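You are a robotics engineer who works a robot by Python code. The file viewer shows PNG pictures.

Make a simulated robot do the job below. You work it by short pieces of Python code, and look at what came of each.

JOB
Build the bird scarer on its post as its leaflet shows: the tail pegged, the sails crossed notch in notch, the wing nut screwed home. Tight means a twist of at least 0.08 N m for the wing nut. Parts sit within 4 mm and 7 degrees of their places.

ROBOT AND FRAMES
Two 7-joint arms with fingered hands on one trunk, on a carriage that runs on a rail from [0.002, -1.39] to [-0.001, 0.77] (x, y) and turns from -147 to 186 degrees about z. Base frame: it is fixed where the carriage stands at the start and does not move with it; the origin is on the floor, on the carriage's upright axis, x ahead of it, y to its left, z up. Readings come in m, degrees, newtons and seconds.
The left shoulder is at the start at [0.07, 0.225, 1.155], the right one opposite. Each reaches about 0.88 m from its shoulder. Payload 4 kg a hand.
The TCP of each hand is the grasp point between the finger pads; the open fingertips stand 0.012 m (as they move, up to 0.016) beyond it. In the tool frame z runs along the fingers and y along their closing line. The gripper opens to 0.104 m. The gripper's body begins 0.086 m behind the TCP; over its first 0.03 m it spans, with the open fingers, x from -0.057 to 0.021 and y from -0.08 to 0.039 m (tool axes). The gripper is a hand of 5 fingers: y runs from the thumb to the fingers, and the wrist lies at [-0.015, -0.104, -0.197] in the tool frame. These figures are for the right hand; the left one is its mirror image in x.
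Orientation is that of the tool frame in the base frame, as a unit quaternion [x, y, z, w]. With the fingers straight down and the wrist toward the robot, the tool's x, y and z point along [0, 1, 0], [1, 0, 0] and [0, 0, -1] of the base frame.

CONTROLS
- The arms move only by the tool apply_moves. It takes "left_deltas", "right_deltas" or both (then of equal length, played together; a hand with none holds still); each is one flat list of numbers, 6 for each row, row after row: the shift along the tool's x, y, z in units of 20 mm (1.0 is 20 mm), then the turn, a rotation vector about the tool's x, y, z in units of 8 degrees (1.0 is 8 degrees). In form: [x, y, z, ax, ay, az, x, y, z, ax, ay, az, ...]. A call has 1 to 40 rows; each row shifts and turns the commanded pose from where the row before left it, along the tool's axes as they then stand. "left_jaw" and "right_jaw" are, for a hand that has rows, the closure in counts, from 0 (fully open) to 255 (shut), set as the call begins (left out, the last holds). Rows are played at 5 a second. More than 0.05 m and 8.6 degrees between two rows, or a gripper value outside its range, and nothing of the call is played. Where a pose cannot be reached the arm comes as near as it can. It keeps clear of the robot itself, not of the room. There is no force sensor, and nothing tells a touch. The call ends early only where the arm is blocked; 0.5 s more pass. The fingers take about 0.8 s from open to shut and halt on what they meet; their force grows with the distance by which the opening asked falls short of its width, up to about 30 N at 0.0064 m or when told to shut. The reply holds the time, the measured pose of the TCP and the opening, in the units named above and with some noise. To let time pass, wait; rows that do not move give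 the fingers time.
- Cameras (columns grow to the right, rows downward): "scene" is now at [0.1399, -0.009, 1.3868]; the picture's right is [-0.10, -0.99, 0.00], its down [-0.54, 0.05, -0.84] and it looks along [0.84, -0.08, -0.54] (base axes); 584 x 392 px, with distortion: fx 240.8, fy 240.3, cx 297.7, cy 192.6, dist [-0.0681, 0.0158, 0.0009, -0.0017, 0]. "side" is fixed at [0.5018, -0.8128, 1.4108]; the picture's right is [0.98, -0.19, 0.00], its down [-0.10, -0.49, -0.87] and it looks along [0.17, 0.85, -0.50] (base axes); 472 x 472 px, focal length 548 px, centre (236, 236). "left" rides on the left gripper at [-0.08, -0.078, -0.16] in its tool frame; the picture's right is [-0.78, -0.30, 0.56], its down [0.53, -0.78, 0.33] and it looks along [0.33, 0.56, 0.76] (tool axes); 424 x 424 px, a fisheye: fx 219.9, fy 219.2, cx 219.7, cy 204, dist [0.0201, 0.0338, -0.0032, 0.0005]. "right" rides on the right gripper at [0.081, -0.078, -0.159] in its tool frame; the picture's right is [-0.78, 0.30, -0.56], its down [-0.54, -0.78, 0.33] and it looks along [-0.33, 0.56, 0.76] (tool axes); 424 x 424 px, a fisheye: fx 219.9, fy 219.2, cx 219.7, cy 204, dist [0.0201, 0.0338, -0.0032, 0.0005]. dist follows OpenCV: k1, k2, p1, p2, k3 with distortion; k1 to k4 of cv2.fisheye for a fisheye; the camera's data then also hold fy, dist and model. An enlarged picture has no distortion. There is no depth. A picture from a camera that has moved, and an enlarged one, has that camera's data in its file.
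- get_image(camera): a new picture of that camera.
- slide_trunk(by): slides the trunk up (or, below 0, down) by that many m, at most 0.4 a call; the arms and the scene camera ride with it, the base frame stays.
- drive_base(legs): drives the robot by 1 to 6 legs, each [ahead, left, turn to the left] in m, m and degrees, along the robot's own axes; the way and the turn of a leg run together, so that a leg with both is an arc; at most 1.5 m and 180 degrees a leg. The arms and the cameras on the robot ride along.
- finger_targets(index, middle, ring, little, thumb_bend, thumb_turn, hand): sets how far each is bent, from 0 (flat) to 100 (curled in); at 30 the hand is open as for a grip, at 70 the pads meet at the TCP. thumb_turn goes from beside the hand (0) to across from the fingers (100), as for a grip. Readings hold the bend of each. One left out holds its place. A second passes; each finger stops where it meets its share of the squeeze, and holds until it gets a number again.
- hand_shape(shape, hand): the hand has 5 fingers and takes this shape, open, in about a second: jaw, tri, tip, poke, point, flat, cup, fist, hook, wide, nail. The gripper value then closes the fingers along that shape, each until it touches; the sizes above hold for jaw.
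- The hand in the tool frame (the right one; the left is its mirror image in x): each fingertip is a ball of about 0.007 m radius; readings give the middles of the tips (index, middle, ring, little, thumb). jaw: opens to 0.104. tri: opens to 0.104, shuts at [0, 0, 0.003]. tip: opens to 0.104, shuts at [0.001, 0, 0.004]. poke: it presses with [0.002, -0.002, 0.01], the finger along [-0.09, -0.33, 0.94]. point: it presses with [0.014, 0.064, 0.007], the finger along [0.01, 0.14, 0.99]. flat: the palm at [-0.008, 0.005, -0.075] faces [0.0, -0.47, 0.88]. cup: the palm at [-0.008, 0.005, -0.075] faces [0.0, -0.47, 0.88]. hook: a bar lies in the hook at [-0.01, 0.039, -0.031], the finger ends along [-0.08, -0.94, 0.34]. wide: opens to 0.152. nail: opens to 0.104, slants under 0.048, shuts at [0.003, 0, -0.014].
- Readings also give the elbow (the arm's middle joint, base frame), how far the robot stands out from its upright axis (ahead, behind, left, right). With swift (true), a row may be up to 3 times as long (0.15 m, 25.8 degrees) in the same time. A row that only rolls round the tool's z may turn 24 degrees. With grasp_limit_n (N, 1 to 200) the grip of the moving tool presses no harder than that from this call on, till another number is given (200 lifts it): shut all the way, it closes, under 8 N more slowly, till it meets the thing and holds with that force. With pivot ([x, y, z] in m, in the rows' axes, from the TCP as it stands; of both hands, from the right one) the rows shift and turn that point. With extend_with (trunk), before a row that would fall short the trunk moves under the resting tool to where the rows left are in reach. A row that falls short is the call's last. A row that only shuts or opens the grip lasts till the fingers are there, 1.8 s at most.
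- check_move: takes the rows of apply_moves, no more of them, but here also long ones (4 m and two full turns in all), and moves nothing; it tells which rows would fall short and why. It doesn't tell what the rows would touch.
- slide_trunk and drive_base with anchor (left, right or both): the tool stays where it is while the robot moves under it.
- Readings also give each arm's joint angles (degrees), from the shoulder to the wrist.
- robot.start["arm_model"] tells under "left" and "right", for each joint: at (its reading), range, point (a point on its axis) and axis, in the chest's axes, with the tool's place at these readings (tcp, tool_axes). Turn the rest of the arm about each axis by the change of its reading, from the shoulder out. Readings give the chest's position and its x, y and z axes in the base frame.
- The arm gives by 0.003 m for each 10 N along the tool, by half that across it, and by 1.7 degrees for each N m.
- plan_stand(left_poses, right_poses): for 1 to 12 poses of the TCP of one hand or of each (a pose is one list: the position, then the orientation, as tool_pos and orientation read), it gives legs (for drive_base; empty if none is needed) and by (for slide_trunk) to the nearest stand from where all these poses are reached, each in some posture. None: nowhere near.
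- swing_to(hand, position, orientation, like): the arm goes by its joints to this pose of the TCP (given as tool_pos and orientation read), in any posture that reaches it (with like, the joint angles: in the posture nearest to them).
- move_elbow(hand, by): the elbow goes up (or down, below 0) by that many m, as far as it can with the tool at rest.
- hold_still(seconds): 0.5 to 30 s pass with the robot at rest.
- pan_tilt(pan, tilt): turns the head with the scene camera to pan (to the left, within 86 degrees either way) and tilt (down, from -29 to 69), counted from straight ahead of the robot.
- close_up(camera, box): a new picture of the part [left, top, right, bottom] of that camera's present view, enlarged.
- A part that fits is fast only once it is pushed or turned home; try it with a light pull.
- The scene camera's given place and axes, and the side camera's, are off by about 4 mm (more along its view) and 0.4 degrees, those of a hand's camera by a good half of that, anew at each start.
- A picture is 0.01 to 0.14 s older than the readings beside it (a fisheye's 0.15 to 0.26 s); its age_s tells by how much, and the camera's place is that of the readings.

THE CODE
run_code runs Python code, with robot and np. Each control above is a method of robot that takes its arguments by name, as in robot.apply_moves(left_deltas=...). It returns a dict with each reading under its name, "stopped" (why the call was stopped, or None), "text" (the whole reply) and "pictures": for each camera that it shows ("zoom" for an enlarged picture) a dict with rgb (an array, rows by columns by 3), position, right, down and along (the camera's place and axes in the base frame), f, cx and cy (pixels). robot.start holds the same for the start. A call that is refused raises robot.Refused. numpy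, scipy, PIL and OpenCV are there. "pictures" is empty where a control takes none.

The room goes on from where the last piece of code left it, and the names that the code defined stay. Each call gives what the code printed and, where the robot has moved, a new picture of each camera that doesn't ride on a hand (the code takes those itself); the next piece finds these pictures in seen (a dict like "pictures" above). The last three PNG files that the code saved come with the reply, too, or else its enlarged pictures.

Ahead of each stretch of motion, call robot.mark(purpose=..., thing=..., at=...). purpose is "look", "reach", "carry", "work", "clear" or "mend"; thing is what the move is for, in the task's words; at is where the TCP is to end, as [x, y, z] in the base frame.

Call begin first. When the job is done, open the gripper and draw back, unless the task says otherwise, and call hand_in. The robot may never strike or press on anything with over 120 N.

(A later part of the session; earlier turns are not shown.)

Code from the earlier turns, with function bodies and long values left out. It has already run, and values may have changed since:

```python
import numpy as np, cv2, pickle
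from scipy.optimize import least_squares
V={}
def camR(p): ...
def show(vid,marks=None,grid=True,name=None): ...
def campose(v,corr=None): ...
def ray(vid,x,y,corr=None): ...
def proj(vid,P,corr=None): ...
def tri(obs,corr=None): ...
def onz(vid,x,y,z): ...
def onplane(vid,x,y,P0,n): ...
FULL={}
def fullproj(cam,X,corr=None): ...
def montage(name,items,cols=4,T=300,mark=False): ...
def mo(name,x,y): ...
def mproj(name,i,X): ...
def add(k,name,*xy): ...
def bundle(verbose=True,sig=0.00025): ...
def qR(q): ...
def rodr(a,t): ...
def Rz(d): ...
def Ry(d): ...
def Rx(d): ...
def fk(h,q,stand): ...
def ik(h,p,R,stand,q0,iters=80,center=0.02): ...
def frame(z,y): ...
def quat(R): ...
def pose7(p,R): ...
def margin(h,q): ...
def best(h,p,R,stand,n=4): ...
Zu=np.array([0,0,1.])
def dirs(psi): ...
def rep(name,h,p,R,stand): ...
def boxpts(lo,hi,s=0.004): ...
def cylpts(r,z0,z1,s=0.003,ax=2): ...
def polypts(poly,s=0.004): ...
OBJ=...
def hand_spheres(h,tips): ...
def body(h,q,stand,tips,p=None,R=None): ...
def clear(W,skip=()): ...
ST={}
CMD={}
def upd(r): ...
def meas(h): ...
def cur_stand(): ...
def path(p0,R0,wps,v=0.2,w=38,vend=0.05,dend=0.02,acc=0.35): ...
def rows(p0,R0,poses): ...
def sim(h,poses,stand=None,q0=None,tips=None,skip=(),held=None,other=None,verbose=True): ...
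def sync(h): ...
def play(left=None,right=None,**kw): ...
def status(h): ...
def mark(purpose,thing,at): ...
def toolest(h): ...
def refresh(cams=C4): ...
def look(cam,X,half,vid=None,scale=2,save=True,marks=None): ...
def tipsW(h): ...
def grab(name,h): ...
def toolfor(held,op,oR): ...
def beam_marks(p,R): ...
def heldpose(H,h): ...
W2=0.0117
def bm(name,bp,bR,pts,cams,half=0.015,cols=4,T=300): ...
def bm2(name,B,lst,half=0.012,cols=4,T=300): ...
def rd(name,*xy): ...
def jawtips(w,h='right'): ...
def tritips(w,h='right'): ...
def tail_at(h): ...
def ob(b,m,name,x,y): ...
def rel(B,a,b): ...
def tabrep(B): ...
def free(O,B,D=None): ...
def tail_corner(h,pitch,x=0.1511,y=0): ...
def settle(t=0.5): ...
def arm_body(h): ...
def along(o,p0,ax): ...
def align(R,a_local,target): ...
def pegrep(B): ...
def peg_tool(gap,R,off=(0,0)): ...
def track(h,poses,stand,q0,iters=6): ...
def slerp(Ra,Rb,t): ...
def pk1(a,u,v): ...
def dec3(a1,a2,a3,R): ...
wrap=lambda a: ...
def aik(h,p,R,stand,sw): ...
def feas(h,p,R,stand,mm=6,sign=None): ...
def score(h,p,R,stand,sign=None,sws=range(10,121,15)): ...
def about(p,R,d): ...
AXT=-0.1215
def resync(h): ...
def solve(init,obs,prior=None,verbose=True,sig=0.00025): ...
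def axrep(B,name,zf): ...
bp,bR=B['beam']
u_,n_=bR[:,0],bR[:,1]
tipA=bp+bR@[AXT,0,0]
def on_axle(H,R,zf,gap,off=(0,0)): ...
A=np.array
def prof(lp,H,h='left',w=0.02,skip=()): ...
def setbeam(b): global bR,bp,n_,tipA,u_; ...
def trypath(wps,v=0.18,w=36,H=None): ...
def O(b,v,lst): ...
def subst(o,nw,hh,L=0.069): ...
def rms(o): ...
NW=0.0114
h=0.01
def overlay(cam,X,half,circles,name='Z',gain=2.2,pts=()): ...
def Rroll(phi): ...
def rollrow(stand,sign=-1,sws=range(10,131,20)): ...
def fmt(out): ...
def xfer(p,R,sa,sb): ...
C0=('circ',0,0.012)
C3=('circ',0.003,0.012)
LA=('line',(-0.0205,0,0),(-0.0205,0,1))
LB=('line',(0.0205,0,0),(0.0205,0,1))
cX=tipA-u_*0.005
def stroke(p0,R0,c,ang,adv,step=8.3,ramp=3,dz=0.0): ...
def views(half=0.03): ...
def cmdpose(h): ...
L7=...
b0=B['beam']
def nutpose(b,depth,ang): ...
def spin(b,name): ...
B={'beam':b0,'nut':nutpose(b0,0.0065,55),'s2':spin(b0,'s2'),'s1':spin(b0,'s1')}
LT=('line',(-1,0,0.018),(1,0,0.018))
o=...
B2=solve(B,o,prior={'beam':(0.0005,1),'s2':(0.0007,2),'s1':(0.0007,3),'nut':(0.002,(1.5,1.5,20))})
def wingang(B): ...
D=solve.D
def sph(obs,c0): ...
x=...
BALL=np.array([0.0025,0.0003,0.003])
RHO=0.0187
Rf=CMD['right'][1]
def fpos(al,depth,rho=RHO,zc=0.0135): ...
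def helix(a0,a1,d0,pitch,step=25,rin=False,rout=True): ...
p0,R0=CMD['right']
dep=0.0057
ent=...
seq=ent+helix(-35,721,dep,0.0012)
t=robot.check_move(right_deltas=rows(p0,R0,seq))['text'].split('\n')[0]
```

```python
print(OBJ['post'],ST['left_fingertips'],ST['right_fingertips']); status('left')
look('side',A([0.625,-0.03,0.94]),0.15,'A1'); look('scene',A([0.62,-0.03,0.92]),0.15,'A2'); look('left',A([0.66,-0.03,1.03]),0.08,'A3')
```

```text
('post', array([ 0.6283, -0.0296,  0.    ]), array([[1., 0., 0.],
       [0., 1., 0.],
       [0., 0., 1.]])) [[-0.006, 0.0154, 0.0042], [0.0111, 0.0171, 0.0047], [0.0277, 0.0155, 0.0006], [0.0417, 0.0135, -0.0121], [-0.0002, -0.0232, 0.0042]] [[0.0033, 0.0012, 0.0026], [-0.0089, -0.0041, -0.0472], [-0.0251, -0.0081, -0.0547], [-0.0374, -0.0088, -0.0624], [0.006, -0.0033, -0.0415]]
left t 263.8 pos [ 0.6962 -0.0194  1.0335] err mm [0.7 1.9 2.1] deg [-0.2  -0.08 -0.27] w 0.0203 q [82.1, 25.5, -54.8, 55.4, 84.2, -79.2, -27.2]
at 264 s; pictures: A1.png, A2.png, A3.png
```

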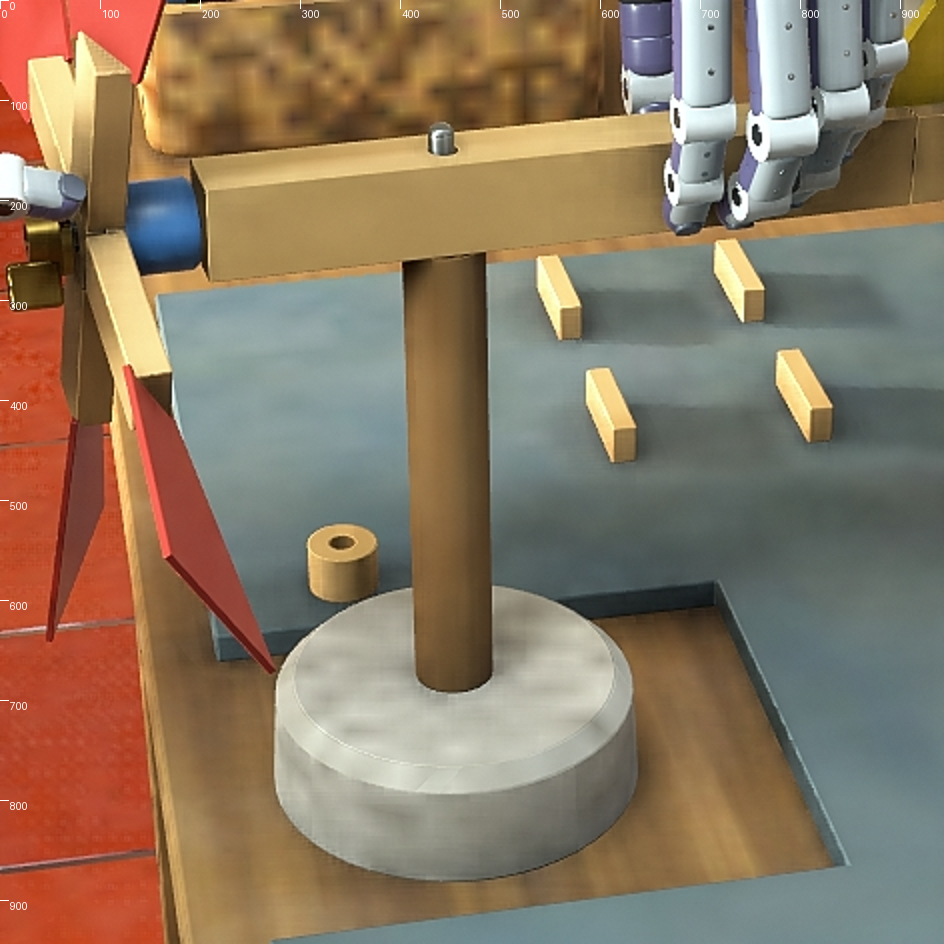

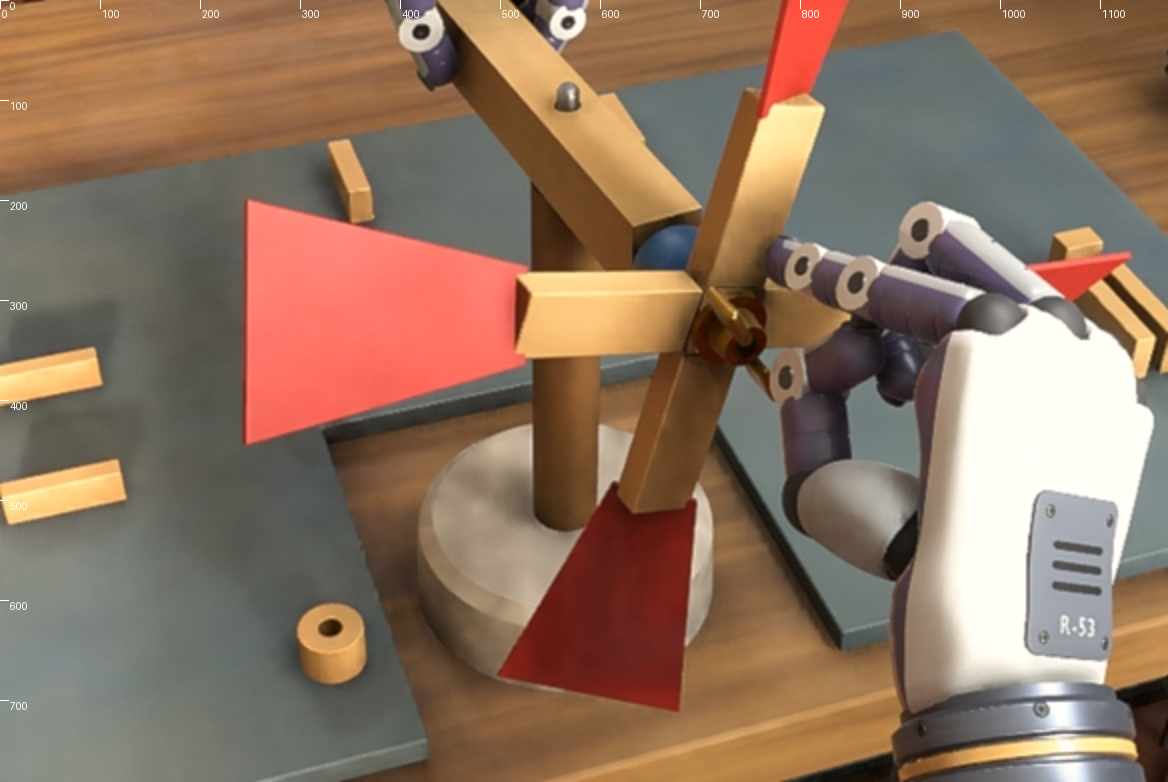

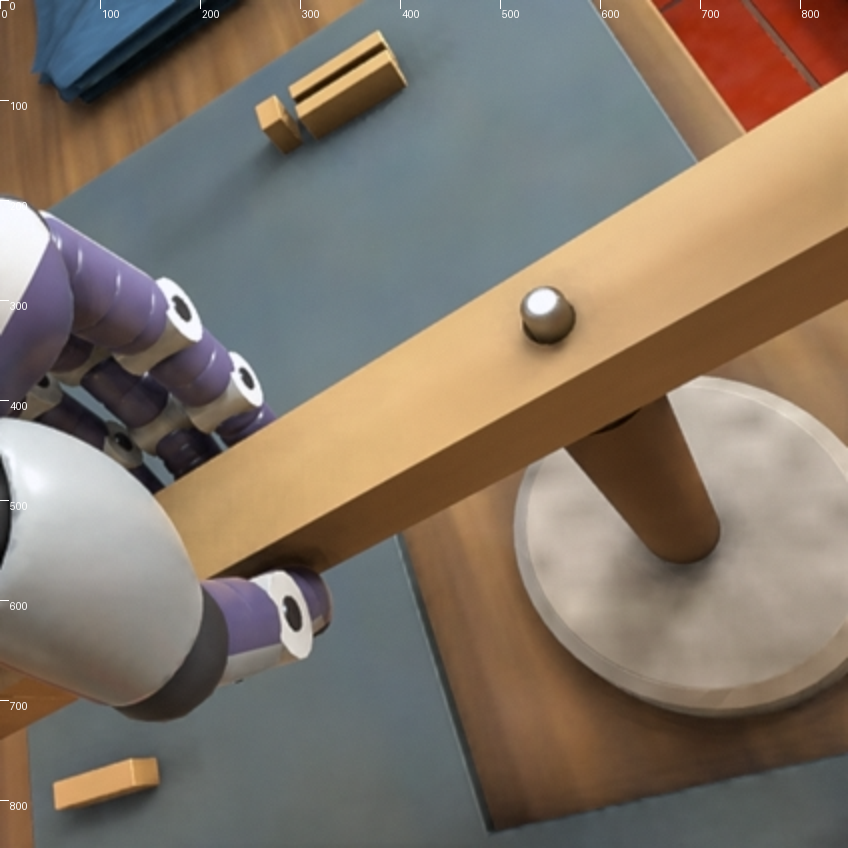

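```python
bg=(bp+[-0.010,0.005,0],Rz(-2.5)@bR)
B={'beam':bg}
bm2('M',B,L7[:7]+[('left','beam',(-0.075,W2,0.015))],half=0.012)
cX=bg[0]+bg[1]@[AXT,0,0]
look('side',cX,0.035,'A1'); look('scene',cX,0.04,'A2')
```

```text
at 264 s; pictures: M.png, A1.png, A2.png
```

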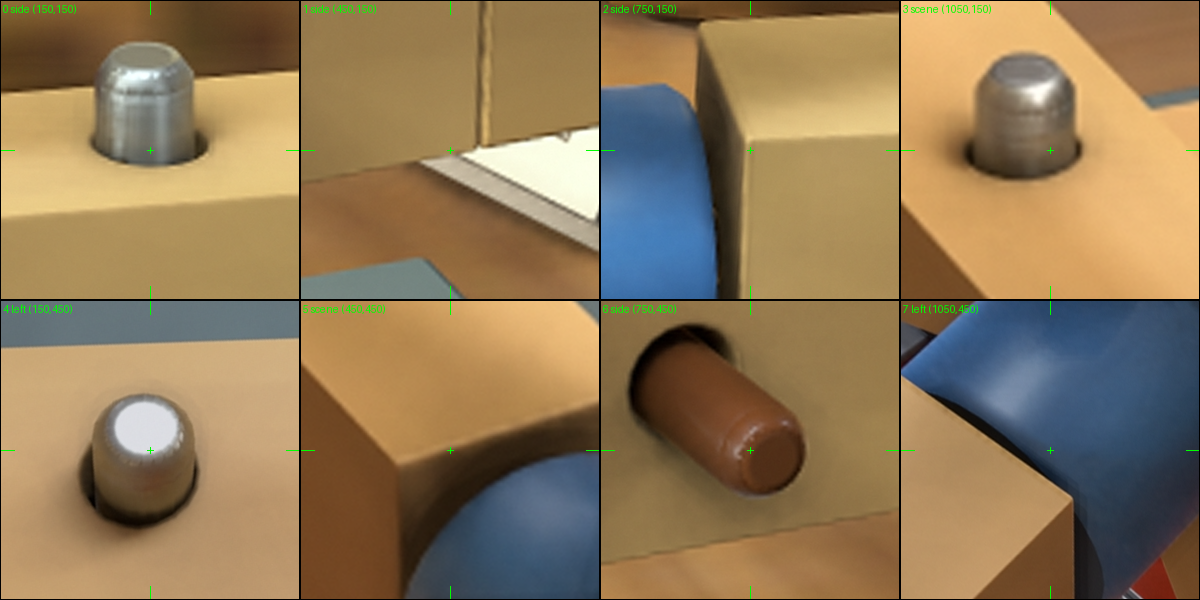

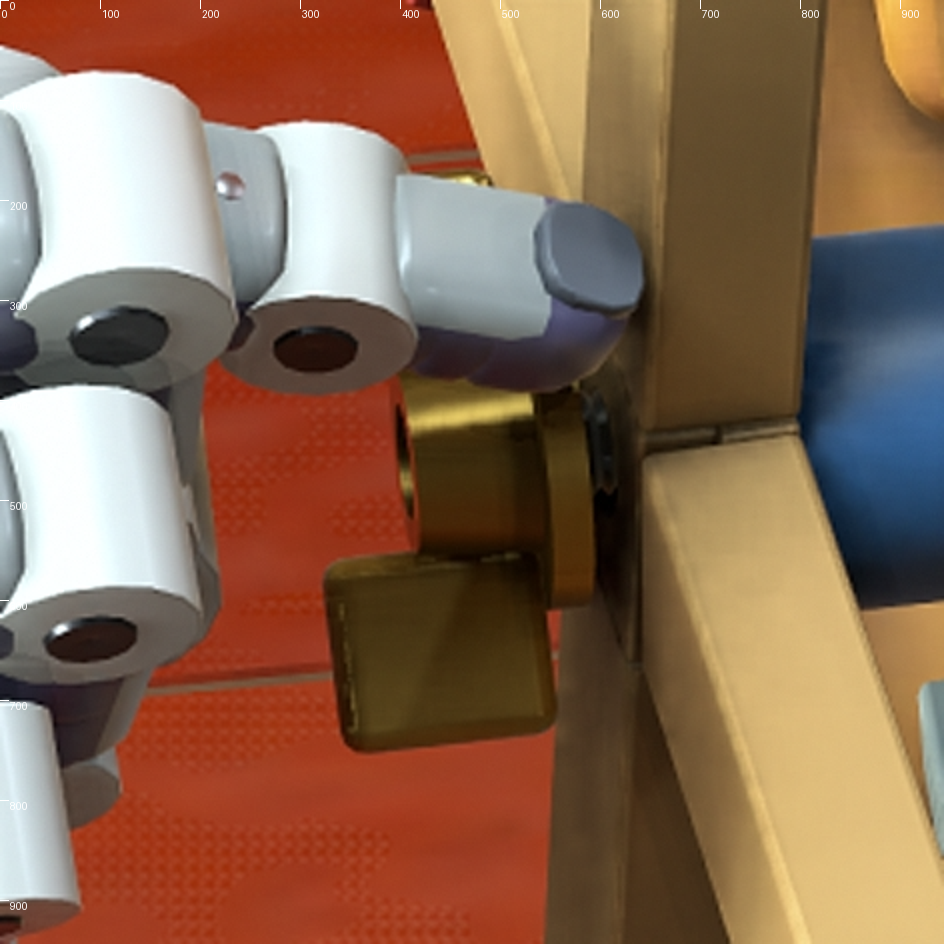

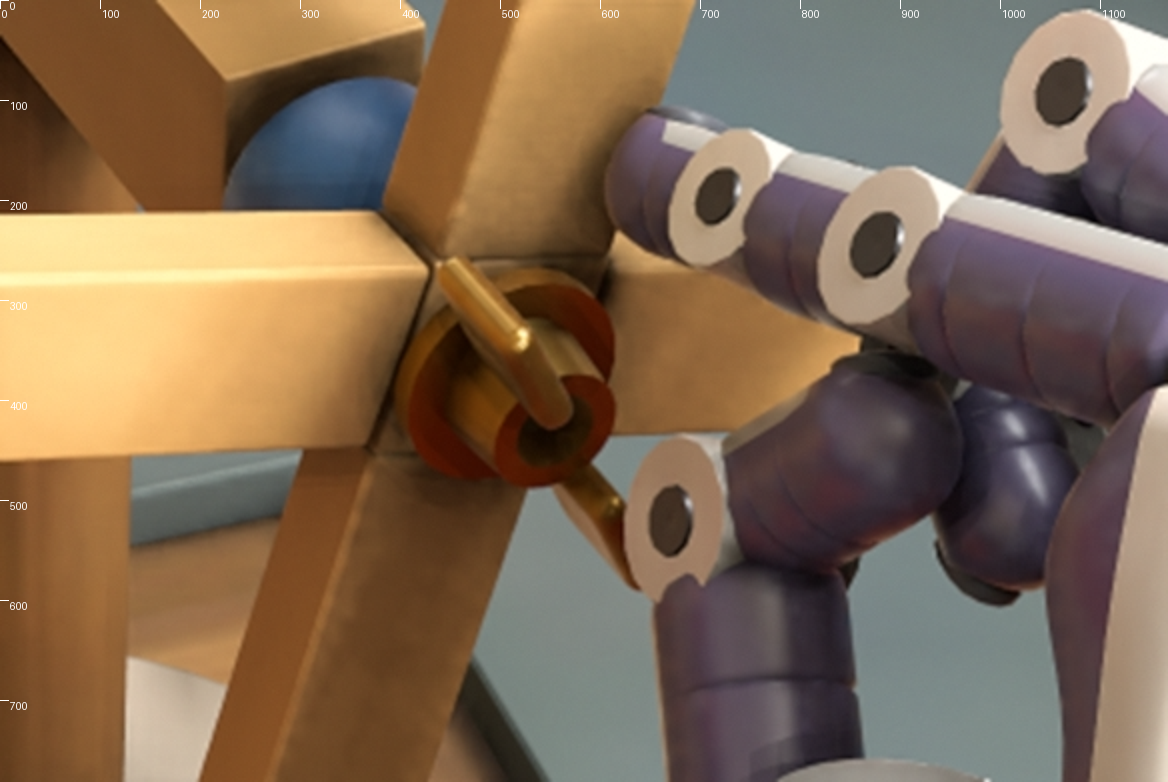

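```python
look('right',cX,0.035,'A4')
```

```text
at 264 s; pictures: A4.png
```

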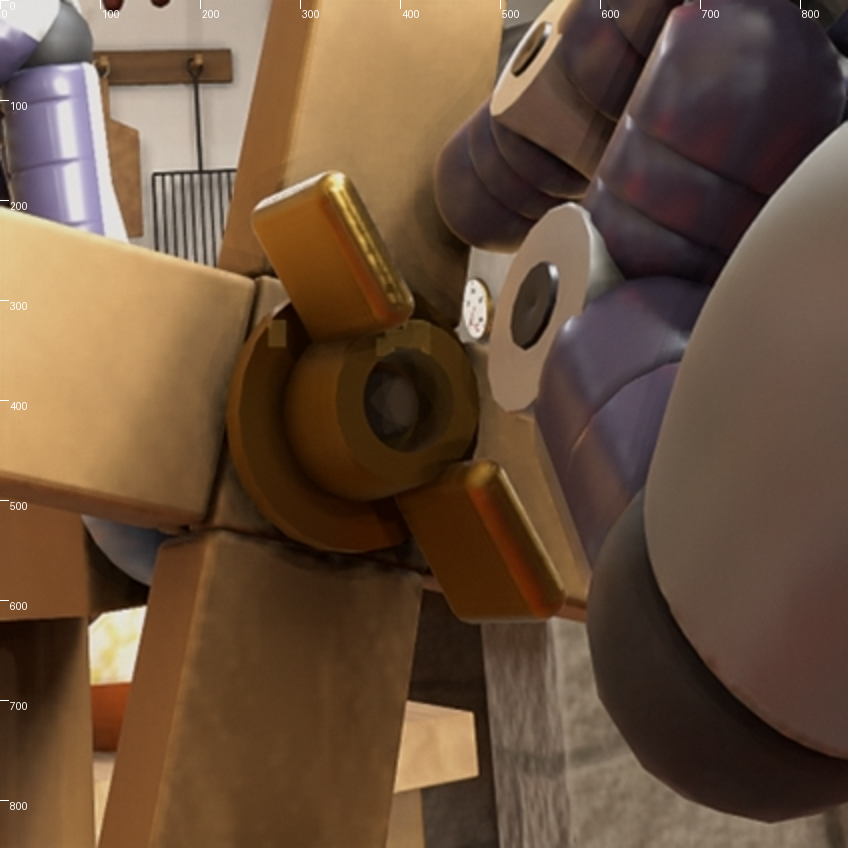

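```python
def turned(bpose,ang,u): return bpose[0],rodr(u,np.radians(ang))@bpose[1]
bg=(bp+[-0.0105,0.006,0],Rz(-4.0)@bR); ug=bg[1][:,0]
B={'beam':bg,'nut':nutpose(bg,0.007,-27),'s2':turned(spin(bg,'s2'),10,ug),'s1':turned(spin(bg,'s1'),10,ug)}
o=rd('M',(150,144),(482,146),(746,140),(1023,155),(139,476),(400,464),(1073,497))
o+=O('nut','A1',[(C0,580,395),(C0,592,520),(C0,590,595),(C3,541,420),(C3,553,560),(LA,370,748),(LA,530,728),(LT,326,600),(LT,339,720),(('circ',0.012,0.007),418,500)])
o+=O('nut','A4',[((0,0,0.012),407,400),(C0,228,410),(C0,270,520),(C0,350,553),(C3,241,400),(LT,342,187),(LT,402,300),(LT,490,475),(LT,555,595)])
o+=O('nut','A2',[((0,0,0.012),555,430),(C0,395,400),(C0,430,320),(C0,540,268),(C3,409,400),(C3,540,284),(C3,614,350),(LT,524,350),(LT,558,418)])
o+=O('s2','A1',[((NW,-h,0.006),644,433),((NW,-h,-0.006),799,417)])
o+=O('s2','A4',[((NW,h,0.006),262,277),((-NW,h,0.006),216,529),((-NW,-h,0.006),421,574),((-NW,h,-0.006),162,543)])
o+=O('s2','A2',[((NW,h,0.006),440,259),((NW,-h,0.006),606,257),((-NW,h,0.006),377,455)])
o+=O('s1','A1',[((-NW,-h,0.006),644,459),((-NW,-h,-0.006),800,434)])+O('s1','A4',[((NW,-h,0.006),253,279),((NW,h,0.006),204,523)])+O('s1','A2',[((NW,-h,0.006),430,267),((NW,h,0.006),368,444),((NW,-h,-0.006),383,211)])
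o+=O('beam','A2',[((-0.075,W2,0.015),228,79),((-0.075,-W2,0.015),424,24)])
B2=solve(B,o,prior={'beam':(0.004,4),'s2':(0.004,8),'s1':(0.004,8),'nut':(0.004,(2,2,20))})
axrep(B2,'nut',0.0); axrep(B2,'s2',0.006); axrep(B2,'s1',0.006)
print('wing angle (cw from up)',wingang(B2), 'gap',rel(B2,'nut','s2')[0][2]*1000-6)
p,R=rel(B2,'s2','s1'); print(p*1000,np.degrees(np.arctan2(R[1,0],R[0,0])))
print('finger in beam frame',B2['beam'][1].T@(CMD['right'][0]+Rf@BALL-B2['beam'][0])-[AXT,0,0]); print((tipsW('left')-B2['beam'][0])@B2['beam'][1])
```

```text
res mm [0.15 0.13 0.02 0.36 0.1  0.07 0.13 0.03 0.06 0.16 0.07 0.2  0.29 0.13 0.41 0.32 0.19 0.45 0.29 0.19 0.13 0.22 0.24 0.28 0.03 0.1  0.3  0.   0.04
 0.1  0.18 0.02 0.24 0.16 0.35 0.41 0.34 0.42 0.15 0.25 0.27 0.03 0.51 0.22 0.41 0.31 0.68 0.85 0.71 0.76 0.89 0.18 0.17]
 cams {'left': [-0.3, 0.1, 0.6], 'right': [0.9, -0.4, -0.4], 'scene': [-0.3, -0.1, -0.2], 'side': [0.0, 0.0, 0.0]}
  beam [ 0.6192 -0.0232  1.0346] ypr [ 6.    1.65 -1.17] d [ 1.2  0.6 -0.3] [-0.9 -0.5  0.1] sd [0.2  0.35 0.23] [0.69 0.07 0.12]
  nut [ 0.5051 -0.0348  1.0381] ypr [ 89.07 -64.83 -81.99] d [-0.6  1.3 -0.9] [ 0.9  0.9 -2.3] sd [0.22 0.39 0.17] [0.6  0.6  0.54]
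  s2 [ 0.5141 -0.0344  1.0369] ypr [-68.57 -72.04  74.94] d [-1.5 -0.2  1.3] [2.2 0.7 0.2] sd [0.29 0.33 0.26] [0.72 0.9  0.47]
  s1 [ 0.5145 -0.0348  1.0373] ypr [ 96.25 -16.92 -89.52] d [-0.3  1.5  1.5] [-0.1 -2.1  0.3] sd [0.36 0.29 0.25] [0.94 0.83 0.6 ]
face centre - tip (u,n,z) [6.72 0.41 0.18] tilt n,z [-0.4  1.7]
face centre - tip (u,n,z) [ 9.85 -0.23 -0.44] tilt n,z [-1.1  2.9]
face centre - tip (u,n,z) [10.13 -0.67 -0.52] tilt n,z [-0.4 -1.2]
wing angle (cw from up) -23.81156285712681 gap 3.1346162326026032
[0.3911 0.4879 0.2962] -90.44746169023573
finger in beam frame [ 0.0038 -0.017   0.0201]
[[ 0.0705 -0.0216 -0.0055]
 [ 0.0877 -0.0228 -0.0062]
 [ 0.1043 -0.0209 -0.0023]
 [ 0.1183 -0.0188  0.0103]
 [ 0.0753  0.0171 -0.0048]]
at 264 s; pictures: none, as the robot has not moved
```

```python
setbeam(B2['beam'])
for k in('s1','s2'): OBJ[k]=('sail',)+B2[k]
OBJ['nut']=('nut',)+B2['nut']; OBJ['post']=('post',A([0.6189,-0.0229,0]),np.eye(3))
pl0,Rl0=CMD['left']; p0,R0=CMD['right']
prest=A([0.62,0.28,1.11])
lp=[(pl0,Rl0)]*3+path(pl0,Rl0,[(pl0+[0,0.002,0.04],Rl0),(pl0+[-0.003,0.03,0.08],Rl0),(prest,Rl0)],v=0.2,vend=0.2)
rp=path(p0,R0,[(p0-u_*0.025,R0),(tipA-u_*0.05-n_*0.005+Zu*0.005,Rroll(5)),(tipA-u_*0.046,Rroll(-30))],v=0.08,w=38,vend=0.08)
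sim('left',lp,tips=jawtips(0.046,'left')); sim('right',rp,tips=ST['right_fingertips'])
print(len(lp),len(rp),robot.check_move(left_deltas=rows(pl0,Rl0,lp))['text'].split('\n')[0],robot.check_move(right_deltas=rows(p0,R0,rp))['text'].split('\n')[0])
```

```text
left 15 rows; ik err 0.0000 margin (np.float64(24.785803434280183), 12, array([ 78.,  67., -47.,  91., 105., -90., -25.])) end q [ 77.  73. -47.  94. 109. -90. -27.] elbow [0.432 0.579 1.142]
  clear: {'post': (59, 0, 52), 'beam': (6, 3, 52), 'tail': (29, 0, 44), 'peg': (60, 0, 44)}
right 11 rows; ik err 0.0000 margin (np.float64(24.425983676337978), 3, array([ 46.,  36., -81., 120., 104.,  62., -50.])) end q [ 56.  45. -87. 117.  83.  41. -62.] elbow [ 0.021 -0.333  1.013]
  clear: {'beam': (17, 0, 23), 'spacer': (32, 0, 23), 'nut': (11, 0, 23), 's1': (16, 0, 23), 's2': (10, 0, 23)}
15 11 every row is in reach every row is in reach
at 264 s; pictures: scene, side
```

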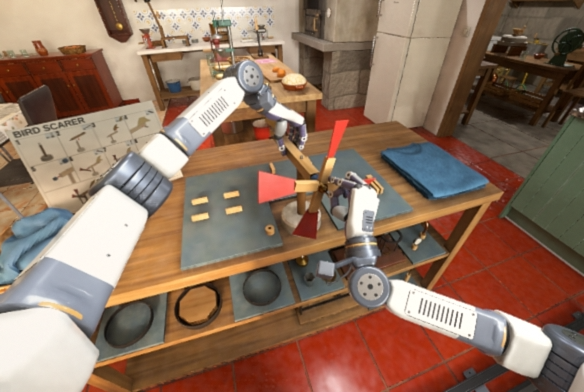

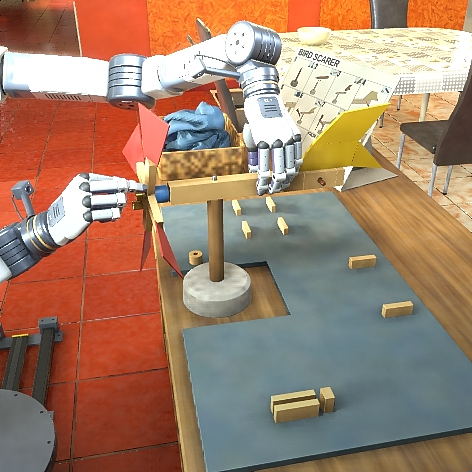

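```python
rp=path(p0,R0,[(p0-u_*0.025,R0),(tipA-u_*0.045-n_*0.005+Zu*0.005,Rroll(5)),(tipA-u_*0.042,Rroll(-104))],v=0.09,w=41,vend=0.09)
t=robot.check_move(right_deltas=rows(p0,R0,rp))['text'].split('\n')[0]; assert 'every row' in t,t
lp=[(pl0,Rl0)]*3+path(pl0,Rl0,[(pl0+[0,0.001,0.04],Rl0),(pl0+[-0.003,0.03,0.08],Rl0),(prest,Rl0)],v=0.18,vend=0.18)
mark('mend','wing nut',rp[-1][0])
play(left=lp,right=rp,left_jaw=120)
upd(robot.hand_shape(shape='tri',hand='right'))
settle()
B={'beam':(bp,bR)}
L8=[('side','beam',(0,0,0.015)),('side','beam',(0.21,-W2,-0.015)),('side','beam',(-0.075,-W2,0.015)),('scene','beam',(0,0,0.015)),('scene','beam',(0.18,0.027,0)),('scene','beam',(-0.075,W2,0.015)),('side','beam',(0.18,-0.027,0)),('side','beam',(-0.075,-W2,-0.015))]
bm2('M',B,L8,half=0.012)
cX=tipA.copy()
look('side',cX,0.035,'A1'); look('right',cX,0.035,'A4')
```

```text
left t 268.0 pos [0.6207 0.2794 1.1104] err mm [ 0.7 -0.6  0.4] deg [-0.09  0.04 -0.16] w 0.0538 q [71.8, 70.7, -38.8, 93.1, 106.6, -92.8, -26.6]
right t 268.0 pos [ 0.4573 -0.041   1.0386] err mm [ 0.6 -0.7 -0.7] deg [ 0.09  0.05 -0.17] w 0.0003 q [81.7, 49.8, -93.5, 122.2, 67.7, -4.3, -87.5]
at 278 s; pictures: scene, side, M.png, A1.png, A4.png
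```

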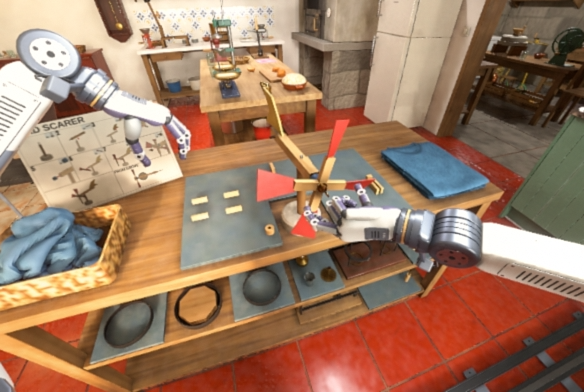

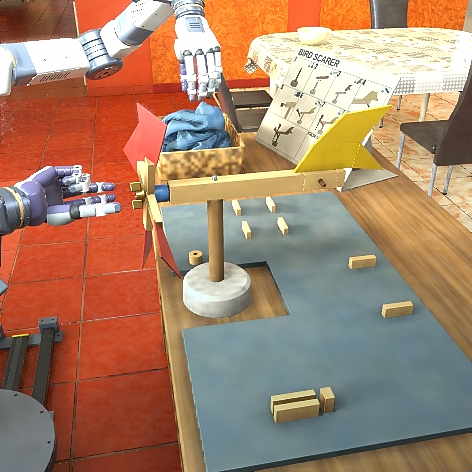

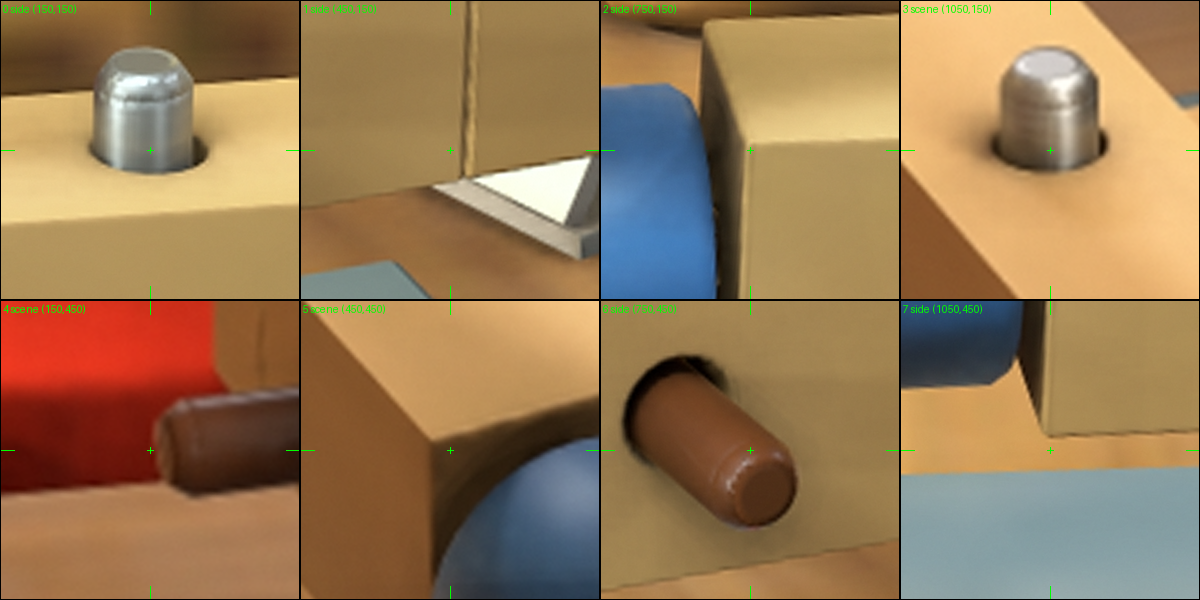

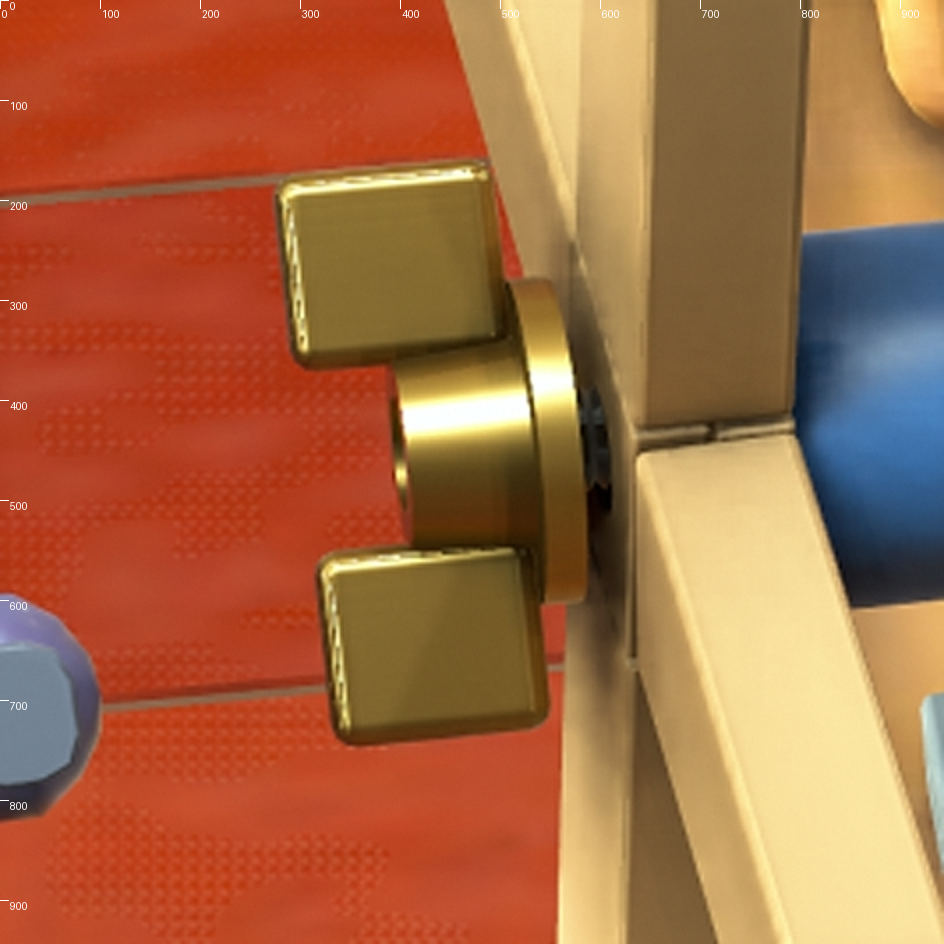

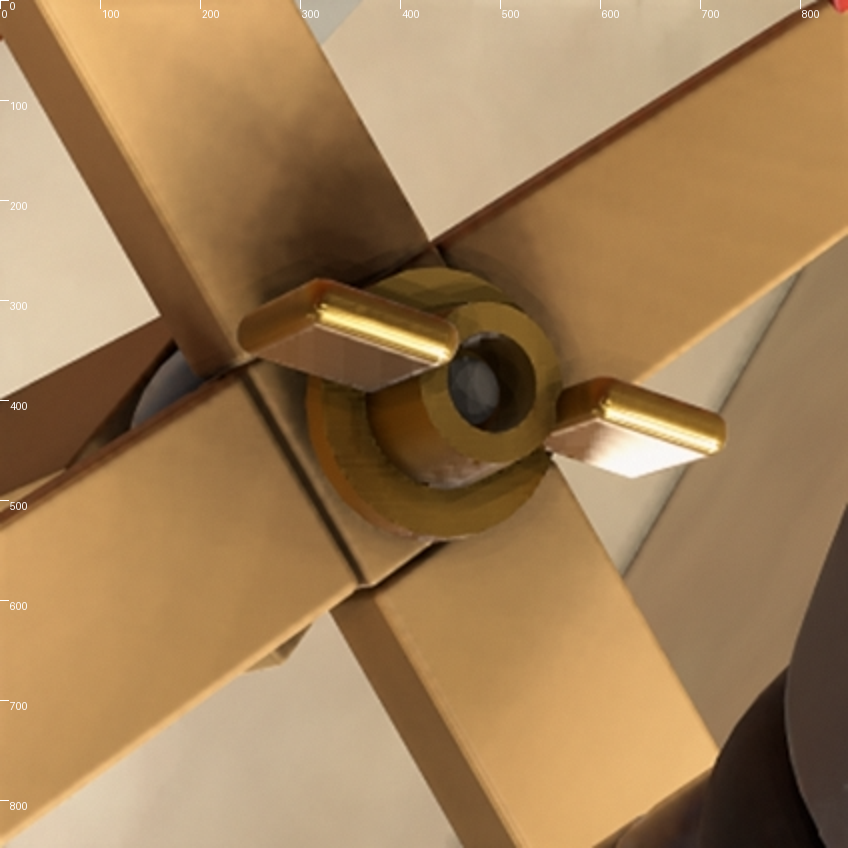

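```python
print(ST['t'],ST['right_shape'],ST['right_bend'],ST['right_fingertips'],ST['right_gripper_width']); status('right')
B={'beam':(bp,bR),'nut':OBJ['nut'][1:],'s2':OBJ['s2'][1:],'s1':OBJ['s1'][1:]}
o=rd('M',(149,151),(466,178),(747,143),(1050,147),(433,442),(1046,436))+[ob('beam',(-0.075,W2,0.015),'M',705,20)]
o+=O('nut','A1',[(C0,550,282),(C0,578,400),(C0,587,520),(C0,585,595),(C3,534,400),(C3,543,560),(LA,365,742),(LA,525,724),(LT,319,600),(LT,333,715),(LT,278,220),(LT,290,345),(LB,310,177),(LB,470,163)])
o+=O('nut','A4',[((0,0,0.012),492,382),(C0,307,410),(C0,345,505),(C3,324,405),(C3,440,267),(C3,450,540),(LT,335,297),(LT,440,333),(LT,618,393),(LT,712,425)])
o+=O('s2','A1',[((NW,-h,0.006),638,430),((NW,-h,-0.006),794,414)])
o+=O('s2','A4',[((-NW,-h,0.006),243,365),((NW,-h,0.006),365,586),((-NW,h,0.006),440,247)])
o+=O('s1','A1',[((-NW,-h,0.006),638,455),((-NW,-h,-0.006),795,434)])
B2=solve(B,o,prior={'beam':(0.002,2),'s2':(0.002,3),'s1':(0.002,3),'nut':(0.002,(2,2,20))})
axrep(B2,'nut',0.0); axrep(B2,'s2',0.006)
print('wing angle (cw from up)',wingang(B2), 'gap',rel(B2,'nut','s2')[0][2]*1000-6)
setbeam(B2['beam'])
for k in('s1','s2'): OBJ[k]=('sail',)+B2[k]
OBJ['nut']=('nut',)+B2['nut']
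NUTT=np.array([0,-0.0003,0.0147])
def gpose(phi,depth,back=0.0,off=(0,0)):
    R=Rroll(phi); return tipA+u_*(depth-back)+n_*off[0]+Zu*off[1]-R@NUTT,R
p0,R0=CMD['right']
seq=[gpose(-104,0.0067)]+[gpose(a,0.007) for a in range(-89,150,15)]
print(robot.check_move(right_deltas=rows(p0,R0,seq))['text'].split('\n')[0])
seq=[gpose(-104,0.0067)]+[gpose(a,0.007) for a in range(-119,-300,-15)]
print(robot.check_move(right_deltas=rows(p0,R0,seq))['text'].split('\n')[0])
seq=[gpose(-104,0.0067)]+[gpose(a,0.007) for a in range(-86,130,18)]+[gpose(a,0.007,0.006) for a in range(130,-240,-18)]
print(len(seq),robot.check_move(right_deltas=rows(p0,R0,seq))['text'].split('\n')[0])
```

```text
269.7 tri [31.0, 30.0, 95.0, 96.0, 35.0, 97.0] [[0.0089, 0.0558, 0.0053], [-0.0087, 0.0586, 0.0044], [-0.0251, -0.0081, -0.0547], [-0.0374, -0.0088, -0.0624], [-0.0001, -0.0583, 0.0006]] 0.0969
right t 269.7 pos [ 0.4573 -0.041   1.0387] err mm [ 0.6 -0.7 -0.6] deg [ 0.09  0.05 -0.17] w 0.0969 q [81.7, 49.8, -93.5, 122.2, 67.7, -4.3, -87.4]
res mm [0.31 0.05 0.09 0.03 0.06 0.21 0.12 0.27 0.51 0.35 0.35 0.38 0.1  0.19 0.08 0.48 0.4  0.36 0.5  0.06 0.03 0.29 0.05 0.3  0.23 0.35 0.38 0.33 0.3
 0.32 0.31 0.34 0.19 0.54 0.41 0.46 0.27 0.28]
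 cams {'right': [0.7, -0.3, 0.4], 'scene': [-0.0, 0.0, -0.0], 'side': [-0.0, 0.0, -0.0]}
  beam [ 0.6193 -0.0228  1.0347] ypr [4.96 1.92 0.41] d [0.1 0.3 0.1] [ 1.6  0.3 -1. ] sd [0.2  0.44 0.24] [0.75 0.09 0.14]
  nut [ 0.5047 -0.0339  1.0393] ypr [ 91.05 -65.06 -85.32] d [1.4 0.3 0.3] [-1.5 -0.9 -0.1] sd [0.18 0.76 0.18] [0.61 0.42 0.55]
  s2 [ 0.5119 -0.0342  1.0378] ypr [-60.89 -70.83  76.  ] d [0.5 0.6 2.2] [ 8.3  2.7 -0.6] sd [0.57 0.58 0.48] [1.57 1.48 0.79]
  s1 [ 0.5141 -0.0342  1.0379] ypr [ 97.11 -16.41 -89.26] d [ 0.8 -0.5  0.4] [ 0.5 -0.8  0.5] sd [1.54 1.45 0.77] [2.15 2.26 2.78]
face centre - tip (u,n,z) [ 6.38 -1.11  0.74] tilt n,z [-0.3  0.1]
face centre - tip (u,n,z) [ 7.67 -3.17 -0.23] tilt n,z [-10.8   2.8]
wing angle (cw from up) -25.290482018502267 gap 0.9287931235455478
every row is in reach
every row is in reach
34 every row is in reach
at 281 s; pictures: scene, side
```

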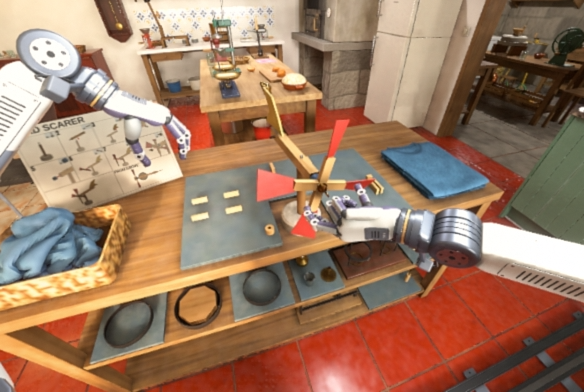

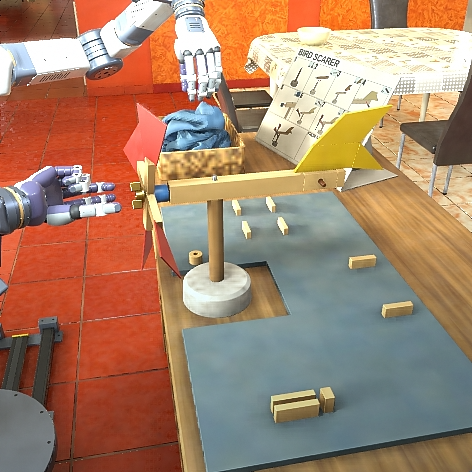

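```python
old=np.array(FULL['side']['rgb']).astype(int); olds=np.array(FULL['scene']['rgb']).astype(int)
refresh()
B={'beam':(bp,bR)}
bm2('M',B,L8,half=0.012)
look('side',cX,0.035,'A1'); look('scene',cX,0.04,'A2')
```

```text
at 291 s; pictures: M.png, A1.png, A2.png
```

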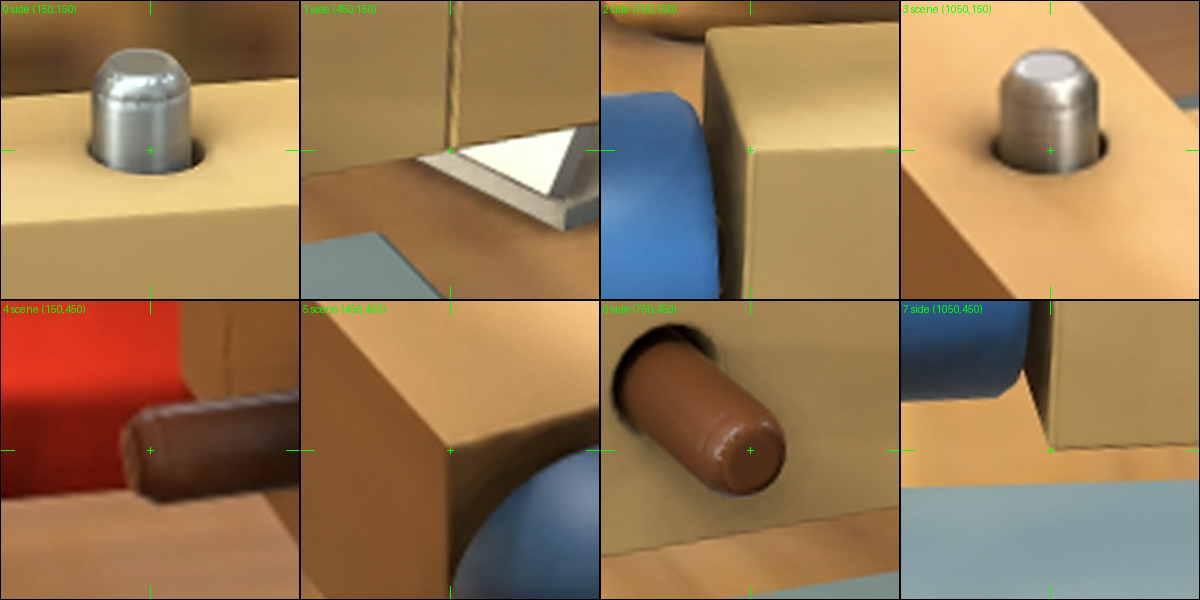

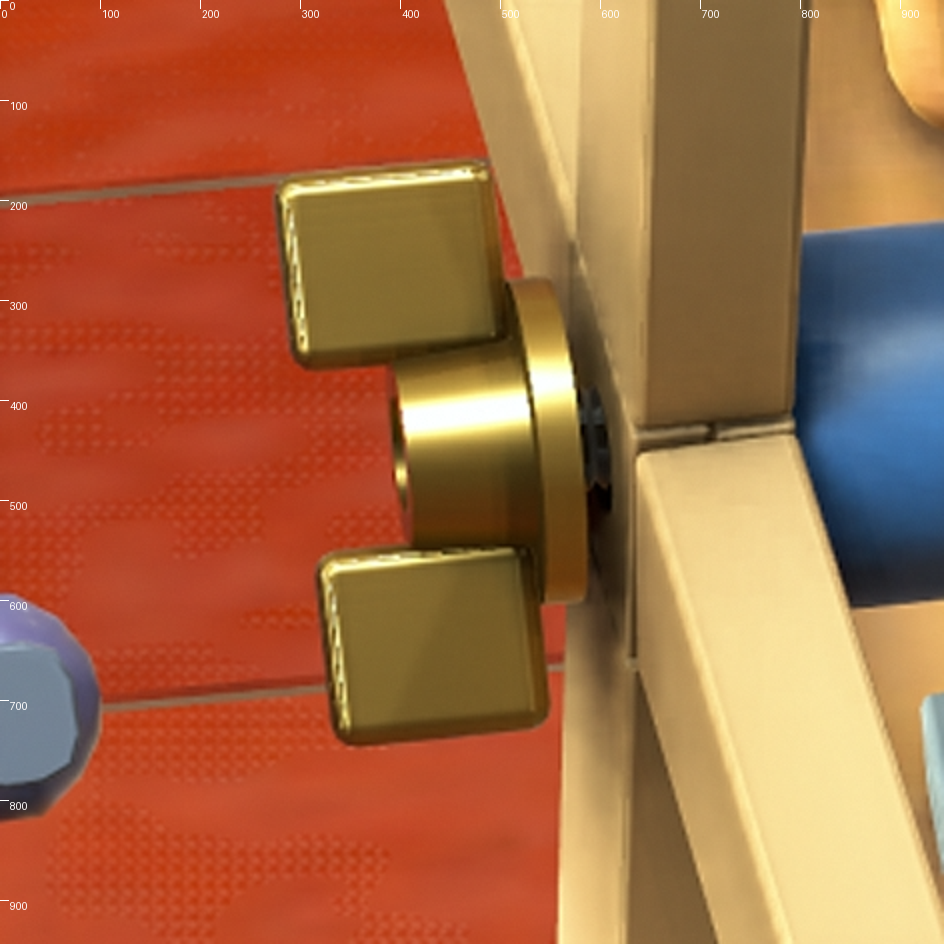

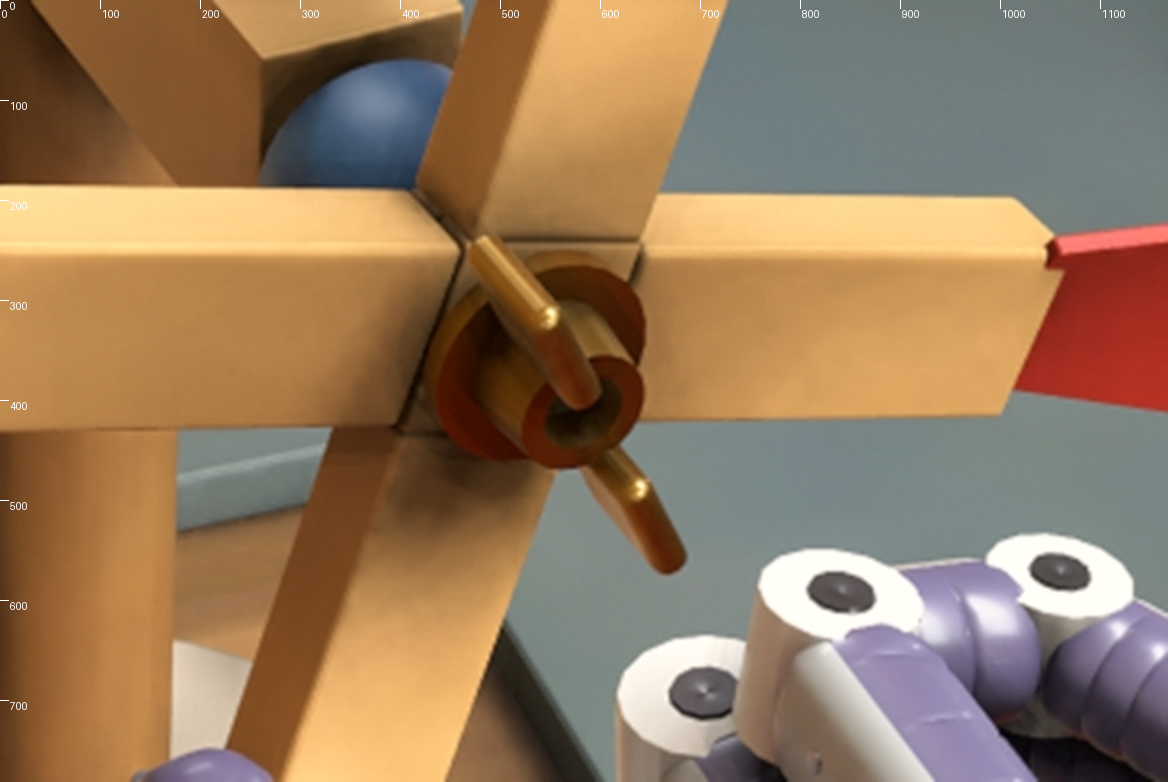

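```python
B={'beam':(bp,bR),'nut':OBJ['nut'][1:],'s2':turned(OBJ['s1'][1:],-90,u_),'s1':OBJ['s1'][1:]}
B['s2']=(OBJ['s1'][1],OBJ['s1'][2]@Rz(-90))
o=rd('M',(146,152),(451,150),(749,152),(1051,149),(451,449),(1051,449))+[ob('beam',(-0.075,W2,0.015),'M',707,30)]
o+=O('nut','A1',[(C0,550,282),(C0,578,400),(C0,587,520),(C0,585,595),(C3,534,400),(C3,543,560),(LA,365,742),(LA,525,724),(LT,319,600),(LT,333,715),(LT,278,220),(LT,290,345),(LB,310,177),(LB,470,163)])
o+=O('nut','A4',[((0,0,0.012),492,382),(C0,307,410),(C0,345,505),(C3,324,405),(C3,440,267),(C3,450,540),(LT,335,297),(LT,440,333),(LT,618,393),(LT,712,425)])
o+=O('nut','A2',[((0,0,0.012),583,411),(C0,424,380),(C0,460,300),(C0,570,250),(C3,438,385),(C3,570,266),(C3,646,335),(LT,551,330),(LT,585,398),(LT,642,500),(LT,672,562)])
o+=O('s2','A1',[((NW,-h,0.006),638,430),((NW,-h,-0.006),794,414)])
o+=O('s2','A4',[((NW,-h,0.006),367,587)])
o+=O('s2','A2',[((NW,h,0.006),470,241),((NW,-h,0.006),639,240),((-NW,h,0.006),405,435),((NW,h,-0.006),417,187)])
o+=O('s1','A1',[((-NW,-h,0.006),638,455),((-NW,-h,-0.006),795,434)])+O('s1','A2',[((NW,-h,0.006),459,249),((NW,h,0.006),396,424),((-0.069,h,0.006),1002,413),((-0.069,-h,-0.006),1015,198)])+O('s1','A4',[((-NW,-h,0.006),356,589),((-NW,h,0.006),238,377)])
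o+=O('beam','A2',[((-0.075,W2,0.015),264,59),((-0.075,-W2,0.015),461,4)])
B2=solve(B,o,prior={'beam':(0.002,2),'s2':(0.002,2),'s1':(0.002,2),'nut':(0.002,(1,1,20))})
axrep(B2,'nut',0.0); axrep(B2,'s2',0.006); axrep(B2,'s1',0.006)
print('wing angle (cw from up)',wingang(B2), 'gap',rel(B2,'nut','s2')[0][2]*1000-6)
```

```text
res mm [0.21 0.08 0.25 0.39 0.22 0.27 0.23 0.27 0.53 0.37 0.39 0.39 0.12 0.27 0.17 0.49 0.41 0.34 0.5  0.02 0.02 0.21 0.1  0.21 0.28 0.28 0.27 0.41 0.37
 0.39 0.37 0.38 0.12 0.02 0.04 0.07 0.02 0.02 0.09 0.07 0.22 0.02 0.16 0.52 0.48 0.37 0.46 0.49 0.38 0.25 0.33 0.43 0.75 0.37 0.38 0.8  0.46 0.03
 0.4 ]
 cams {'right': [1.1, 0.6, 0.3], 'scene': [-0.3, -0.4, -0.2], 'side': [0.0, 0.0, 0.0]}
  beam [ 0.6191 -0.0235  1.0348] ypr [ 5.06  1.96 -0.53] d [-0.2 -0.7  0.1] [-0.9  0.   0.1] sd [0.18 0.35 0.22] [0.58 0.07 0.12]
  nut [ 0.5047 -0.0331  1.039 ] ypr [ 91.12 -65.03 -85.37] d [ 0.1  0.8 -0.1] [ 0. -0.  0.] sd [0.17 0.4  0.15] [0.44 0.37 0.36]
  s2 [ 0.5145 -0.0335  1.0372] ypr [-75.59 -73.31  81.33] d [-0.9  0.4 -0.5] [-1.7  1.4 -0.1] sd [0.3  0.42 0.29] [0.93 0.95 0.85]
  s1 [ 0.5143 -0.0332  1.0379] ypr [ 96.14 -17.93 -88.99] d [ 1.   0.3 -0.3] [-0.   0.9 -1.5] sd [0.32 0.3  0.21] [0.67 0.24 0.2 ]
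face centre - tip (u,n,z) [6.69 0.53 0.27] tilt n,z [-0.3 -0. ]
face centre - tip (u,n,z) [10.43 -0.81 -1.2 ] tilt n,z [-1.   0.5]
face centre - tip (u,n,z) [10.21 -0.51 -0.67] tilt n,z [-1.4 -1. ]
wing angle (cw from up) -24.38250108105362 gap 3.728825027068712
at 291 s; pictures: none, as the robot has not moved
```

```python
setbeam(B2['beam'])
for k in('s1','s2'): OBJ[k]=('sail',)+B2[k]
OBJ['nut']=('nut',)+B2['nut']; DEP=0.0067; PH=-104
OFF=(0.0003,-0.0003)
p0,R0=CMD['right']; g=gpose(PH,DEP,off=OFF)
mark('reach','wing nut',g[0])
play(right=path(p0,R0,[gpose(PH,DEP,0.014,OFF),g],v=0.05,vend=0.025),right_jaw=150)
play(right=[CMD['right']],right_jaw=243,grasp_limit_n=15)
print(ST['right_fingertips'],ST['right_bend'])
refresh(('side','scene','right'))
L9=[('side','beam',(0,0,0.015)),('side','beam',(0.21,-W2,-0.015)),('side','beam',(-0.075,-W2,0.015)),('scene','beam',(0,0,0.015))]
bm2('M',{'beam':(bp,bR)},L9,half=0.012)
look('side',cX,0.035,'A1'); look('right',cX,0.035,'A4')
```

```text
right t 293.4 pos [ 0.4903 -0.0338  1.0407] err mm [0.2 0.6 1.8] deg [ 0.1   0.21 -0.1 ] w 0.0413 q [80.9, 44.3, -91.4, 116.8, 67.2, -6.3, -86.2]
right t 295.0 pos [ 0.4899 -0.034   1.0408] err mm [-0.2  0.4  1.9] deg [ 0.1   0.21 -0.1 ] w 0.009 q [80.8, 44.4, -91.3, 116.8, 67.1, -6.4, -86.2]
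[[0.0079, 0.0103, 0.0031], [-0.0089, 0.0109, 0.0029], [-0.0253, -0.0072, -0.0608], [-0.036, -0.0082, -0.0668], [0.0016, -0.0096, 0.0016]] [69.0, 67.0, 99.0, 100.0, 67.0, 100.0]
at 295 s; pictures: scene, side, M.png, A1.png, A4.png
```

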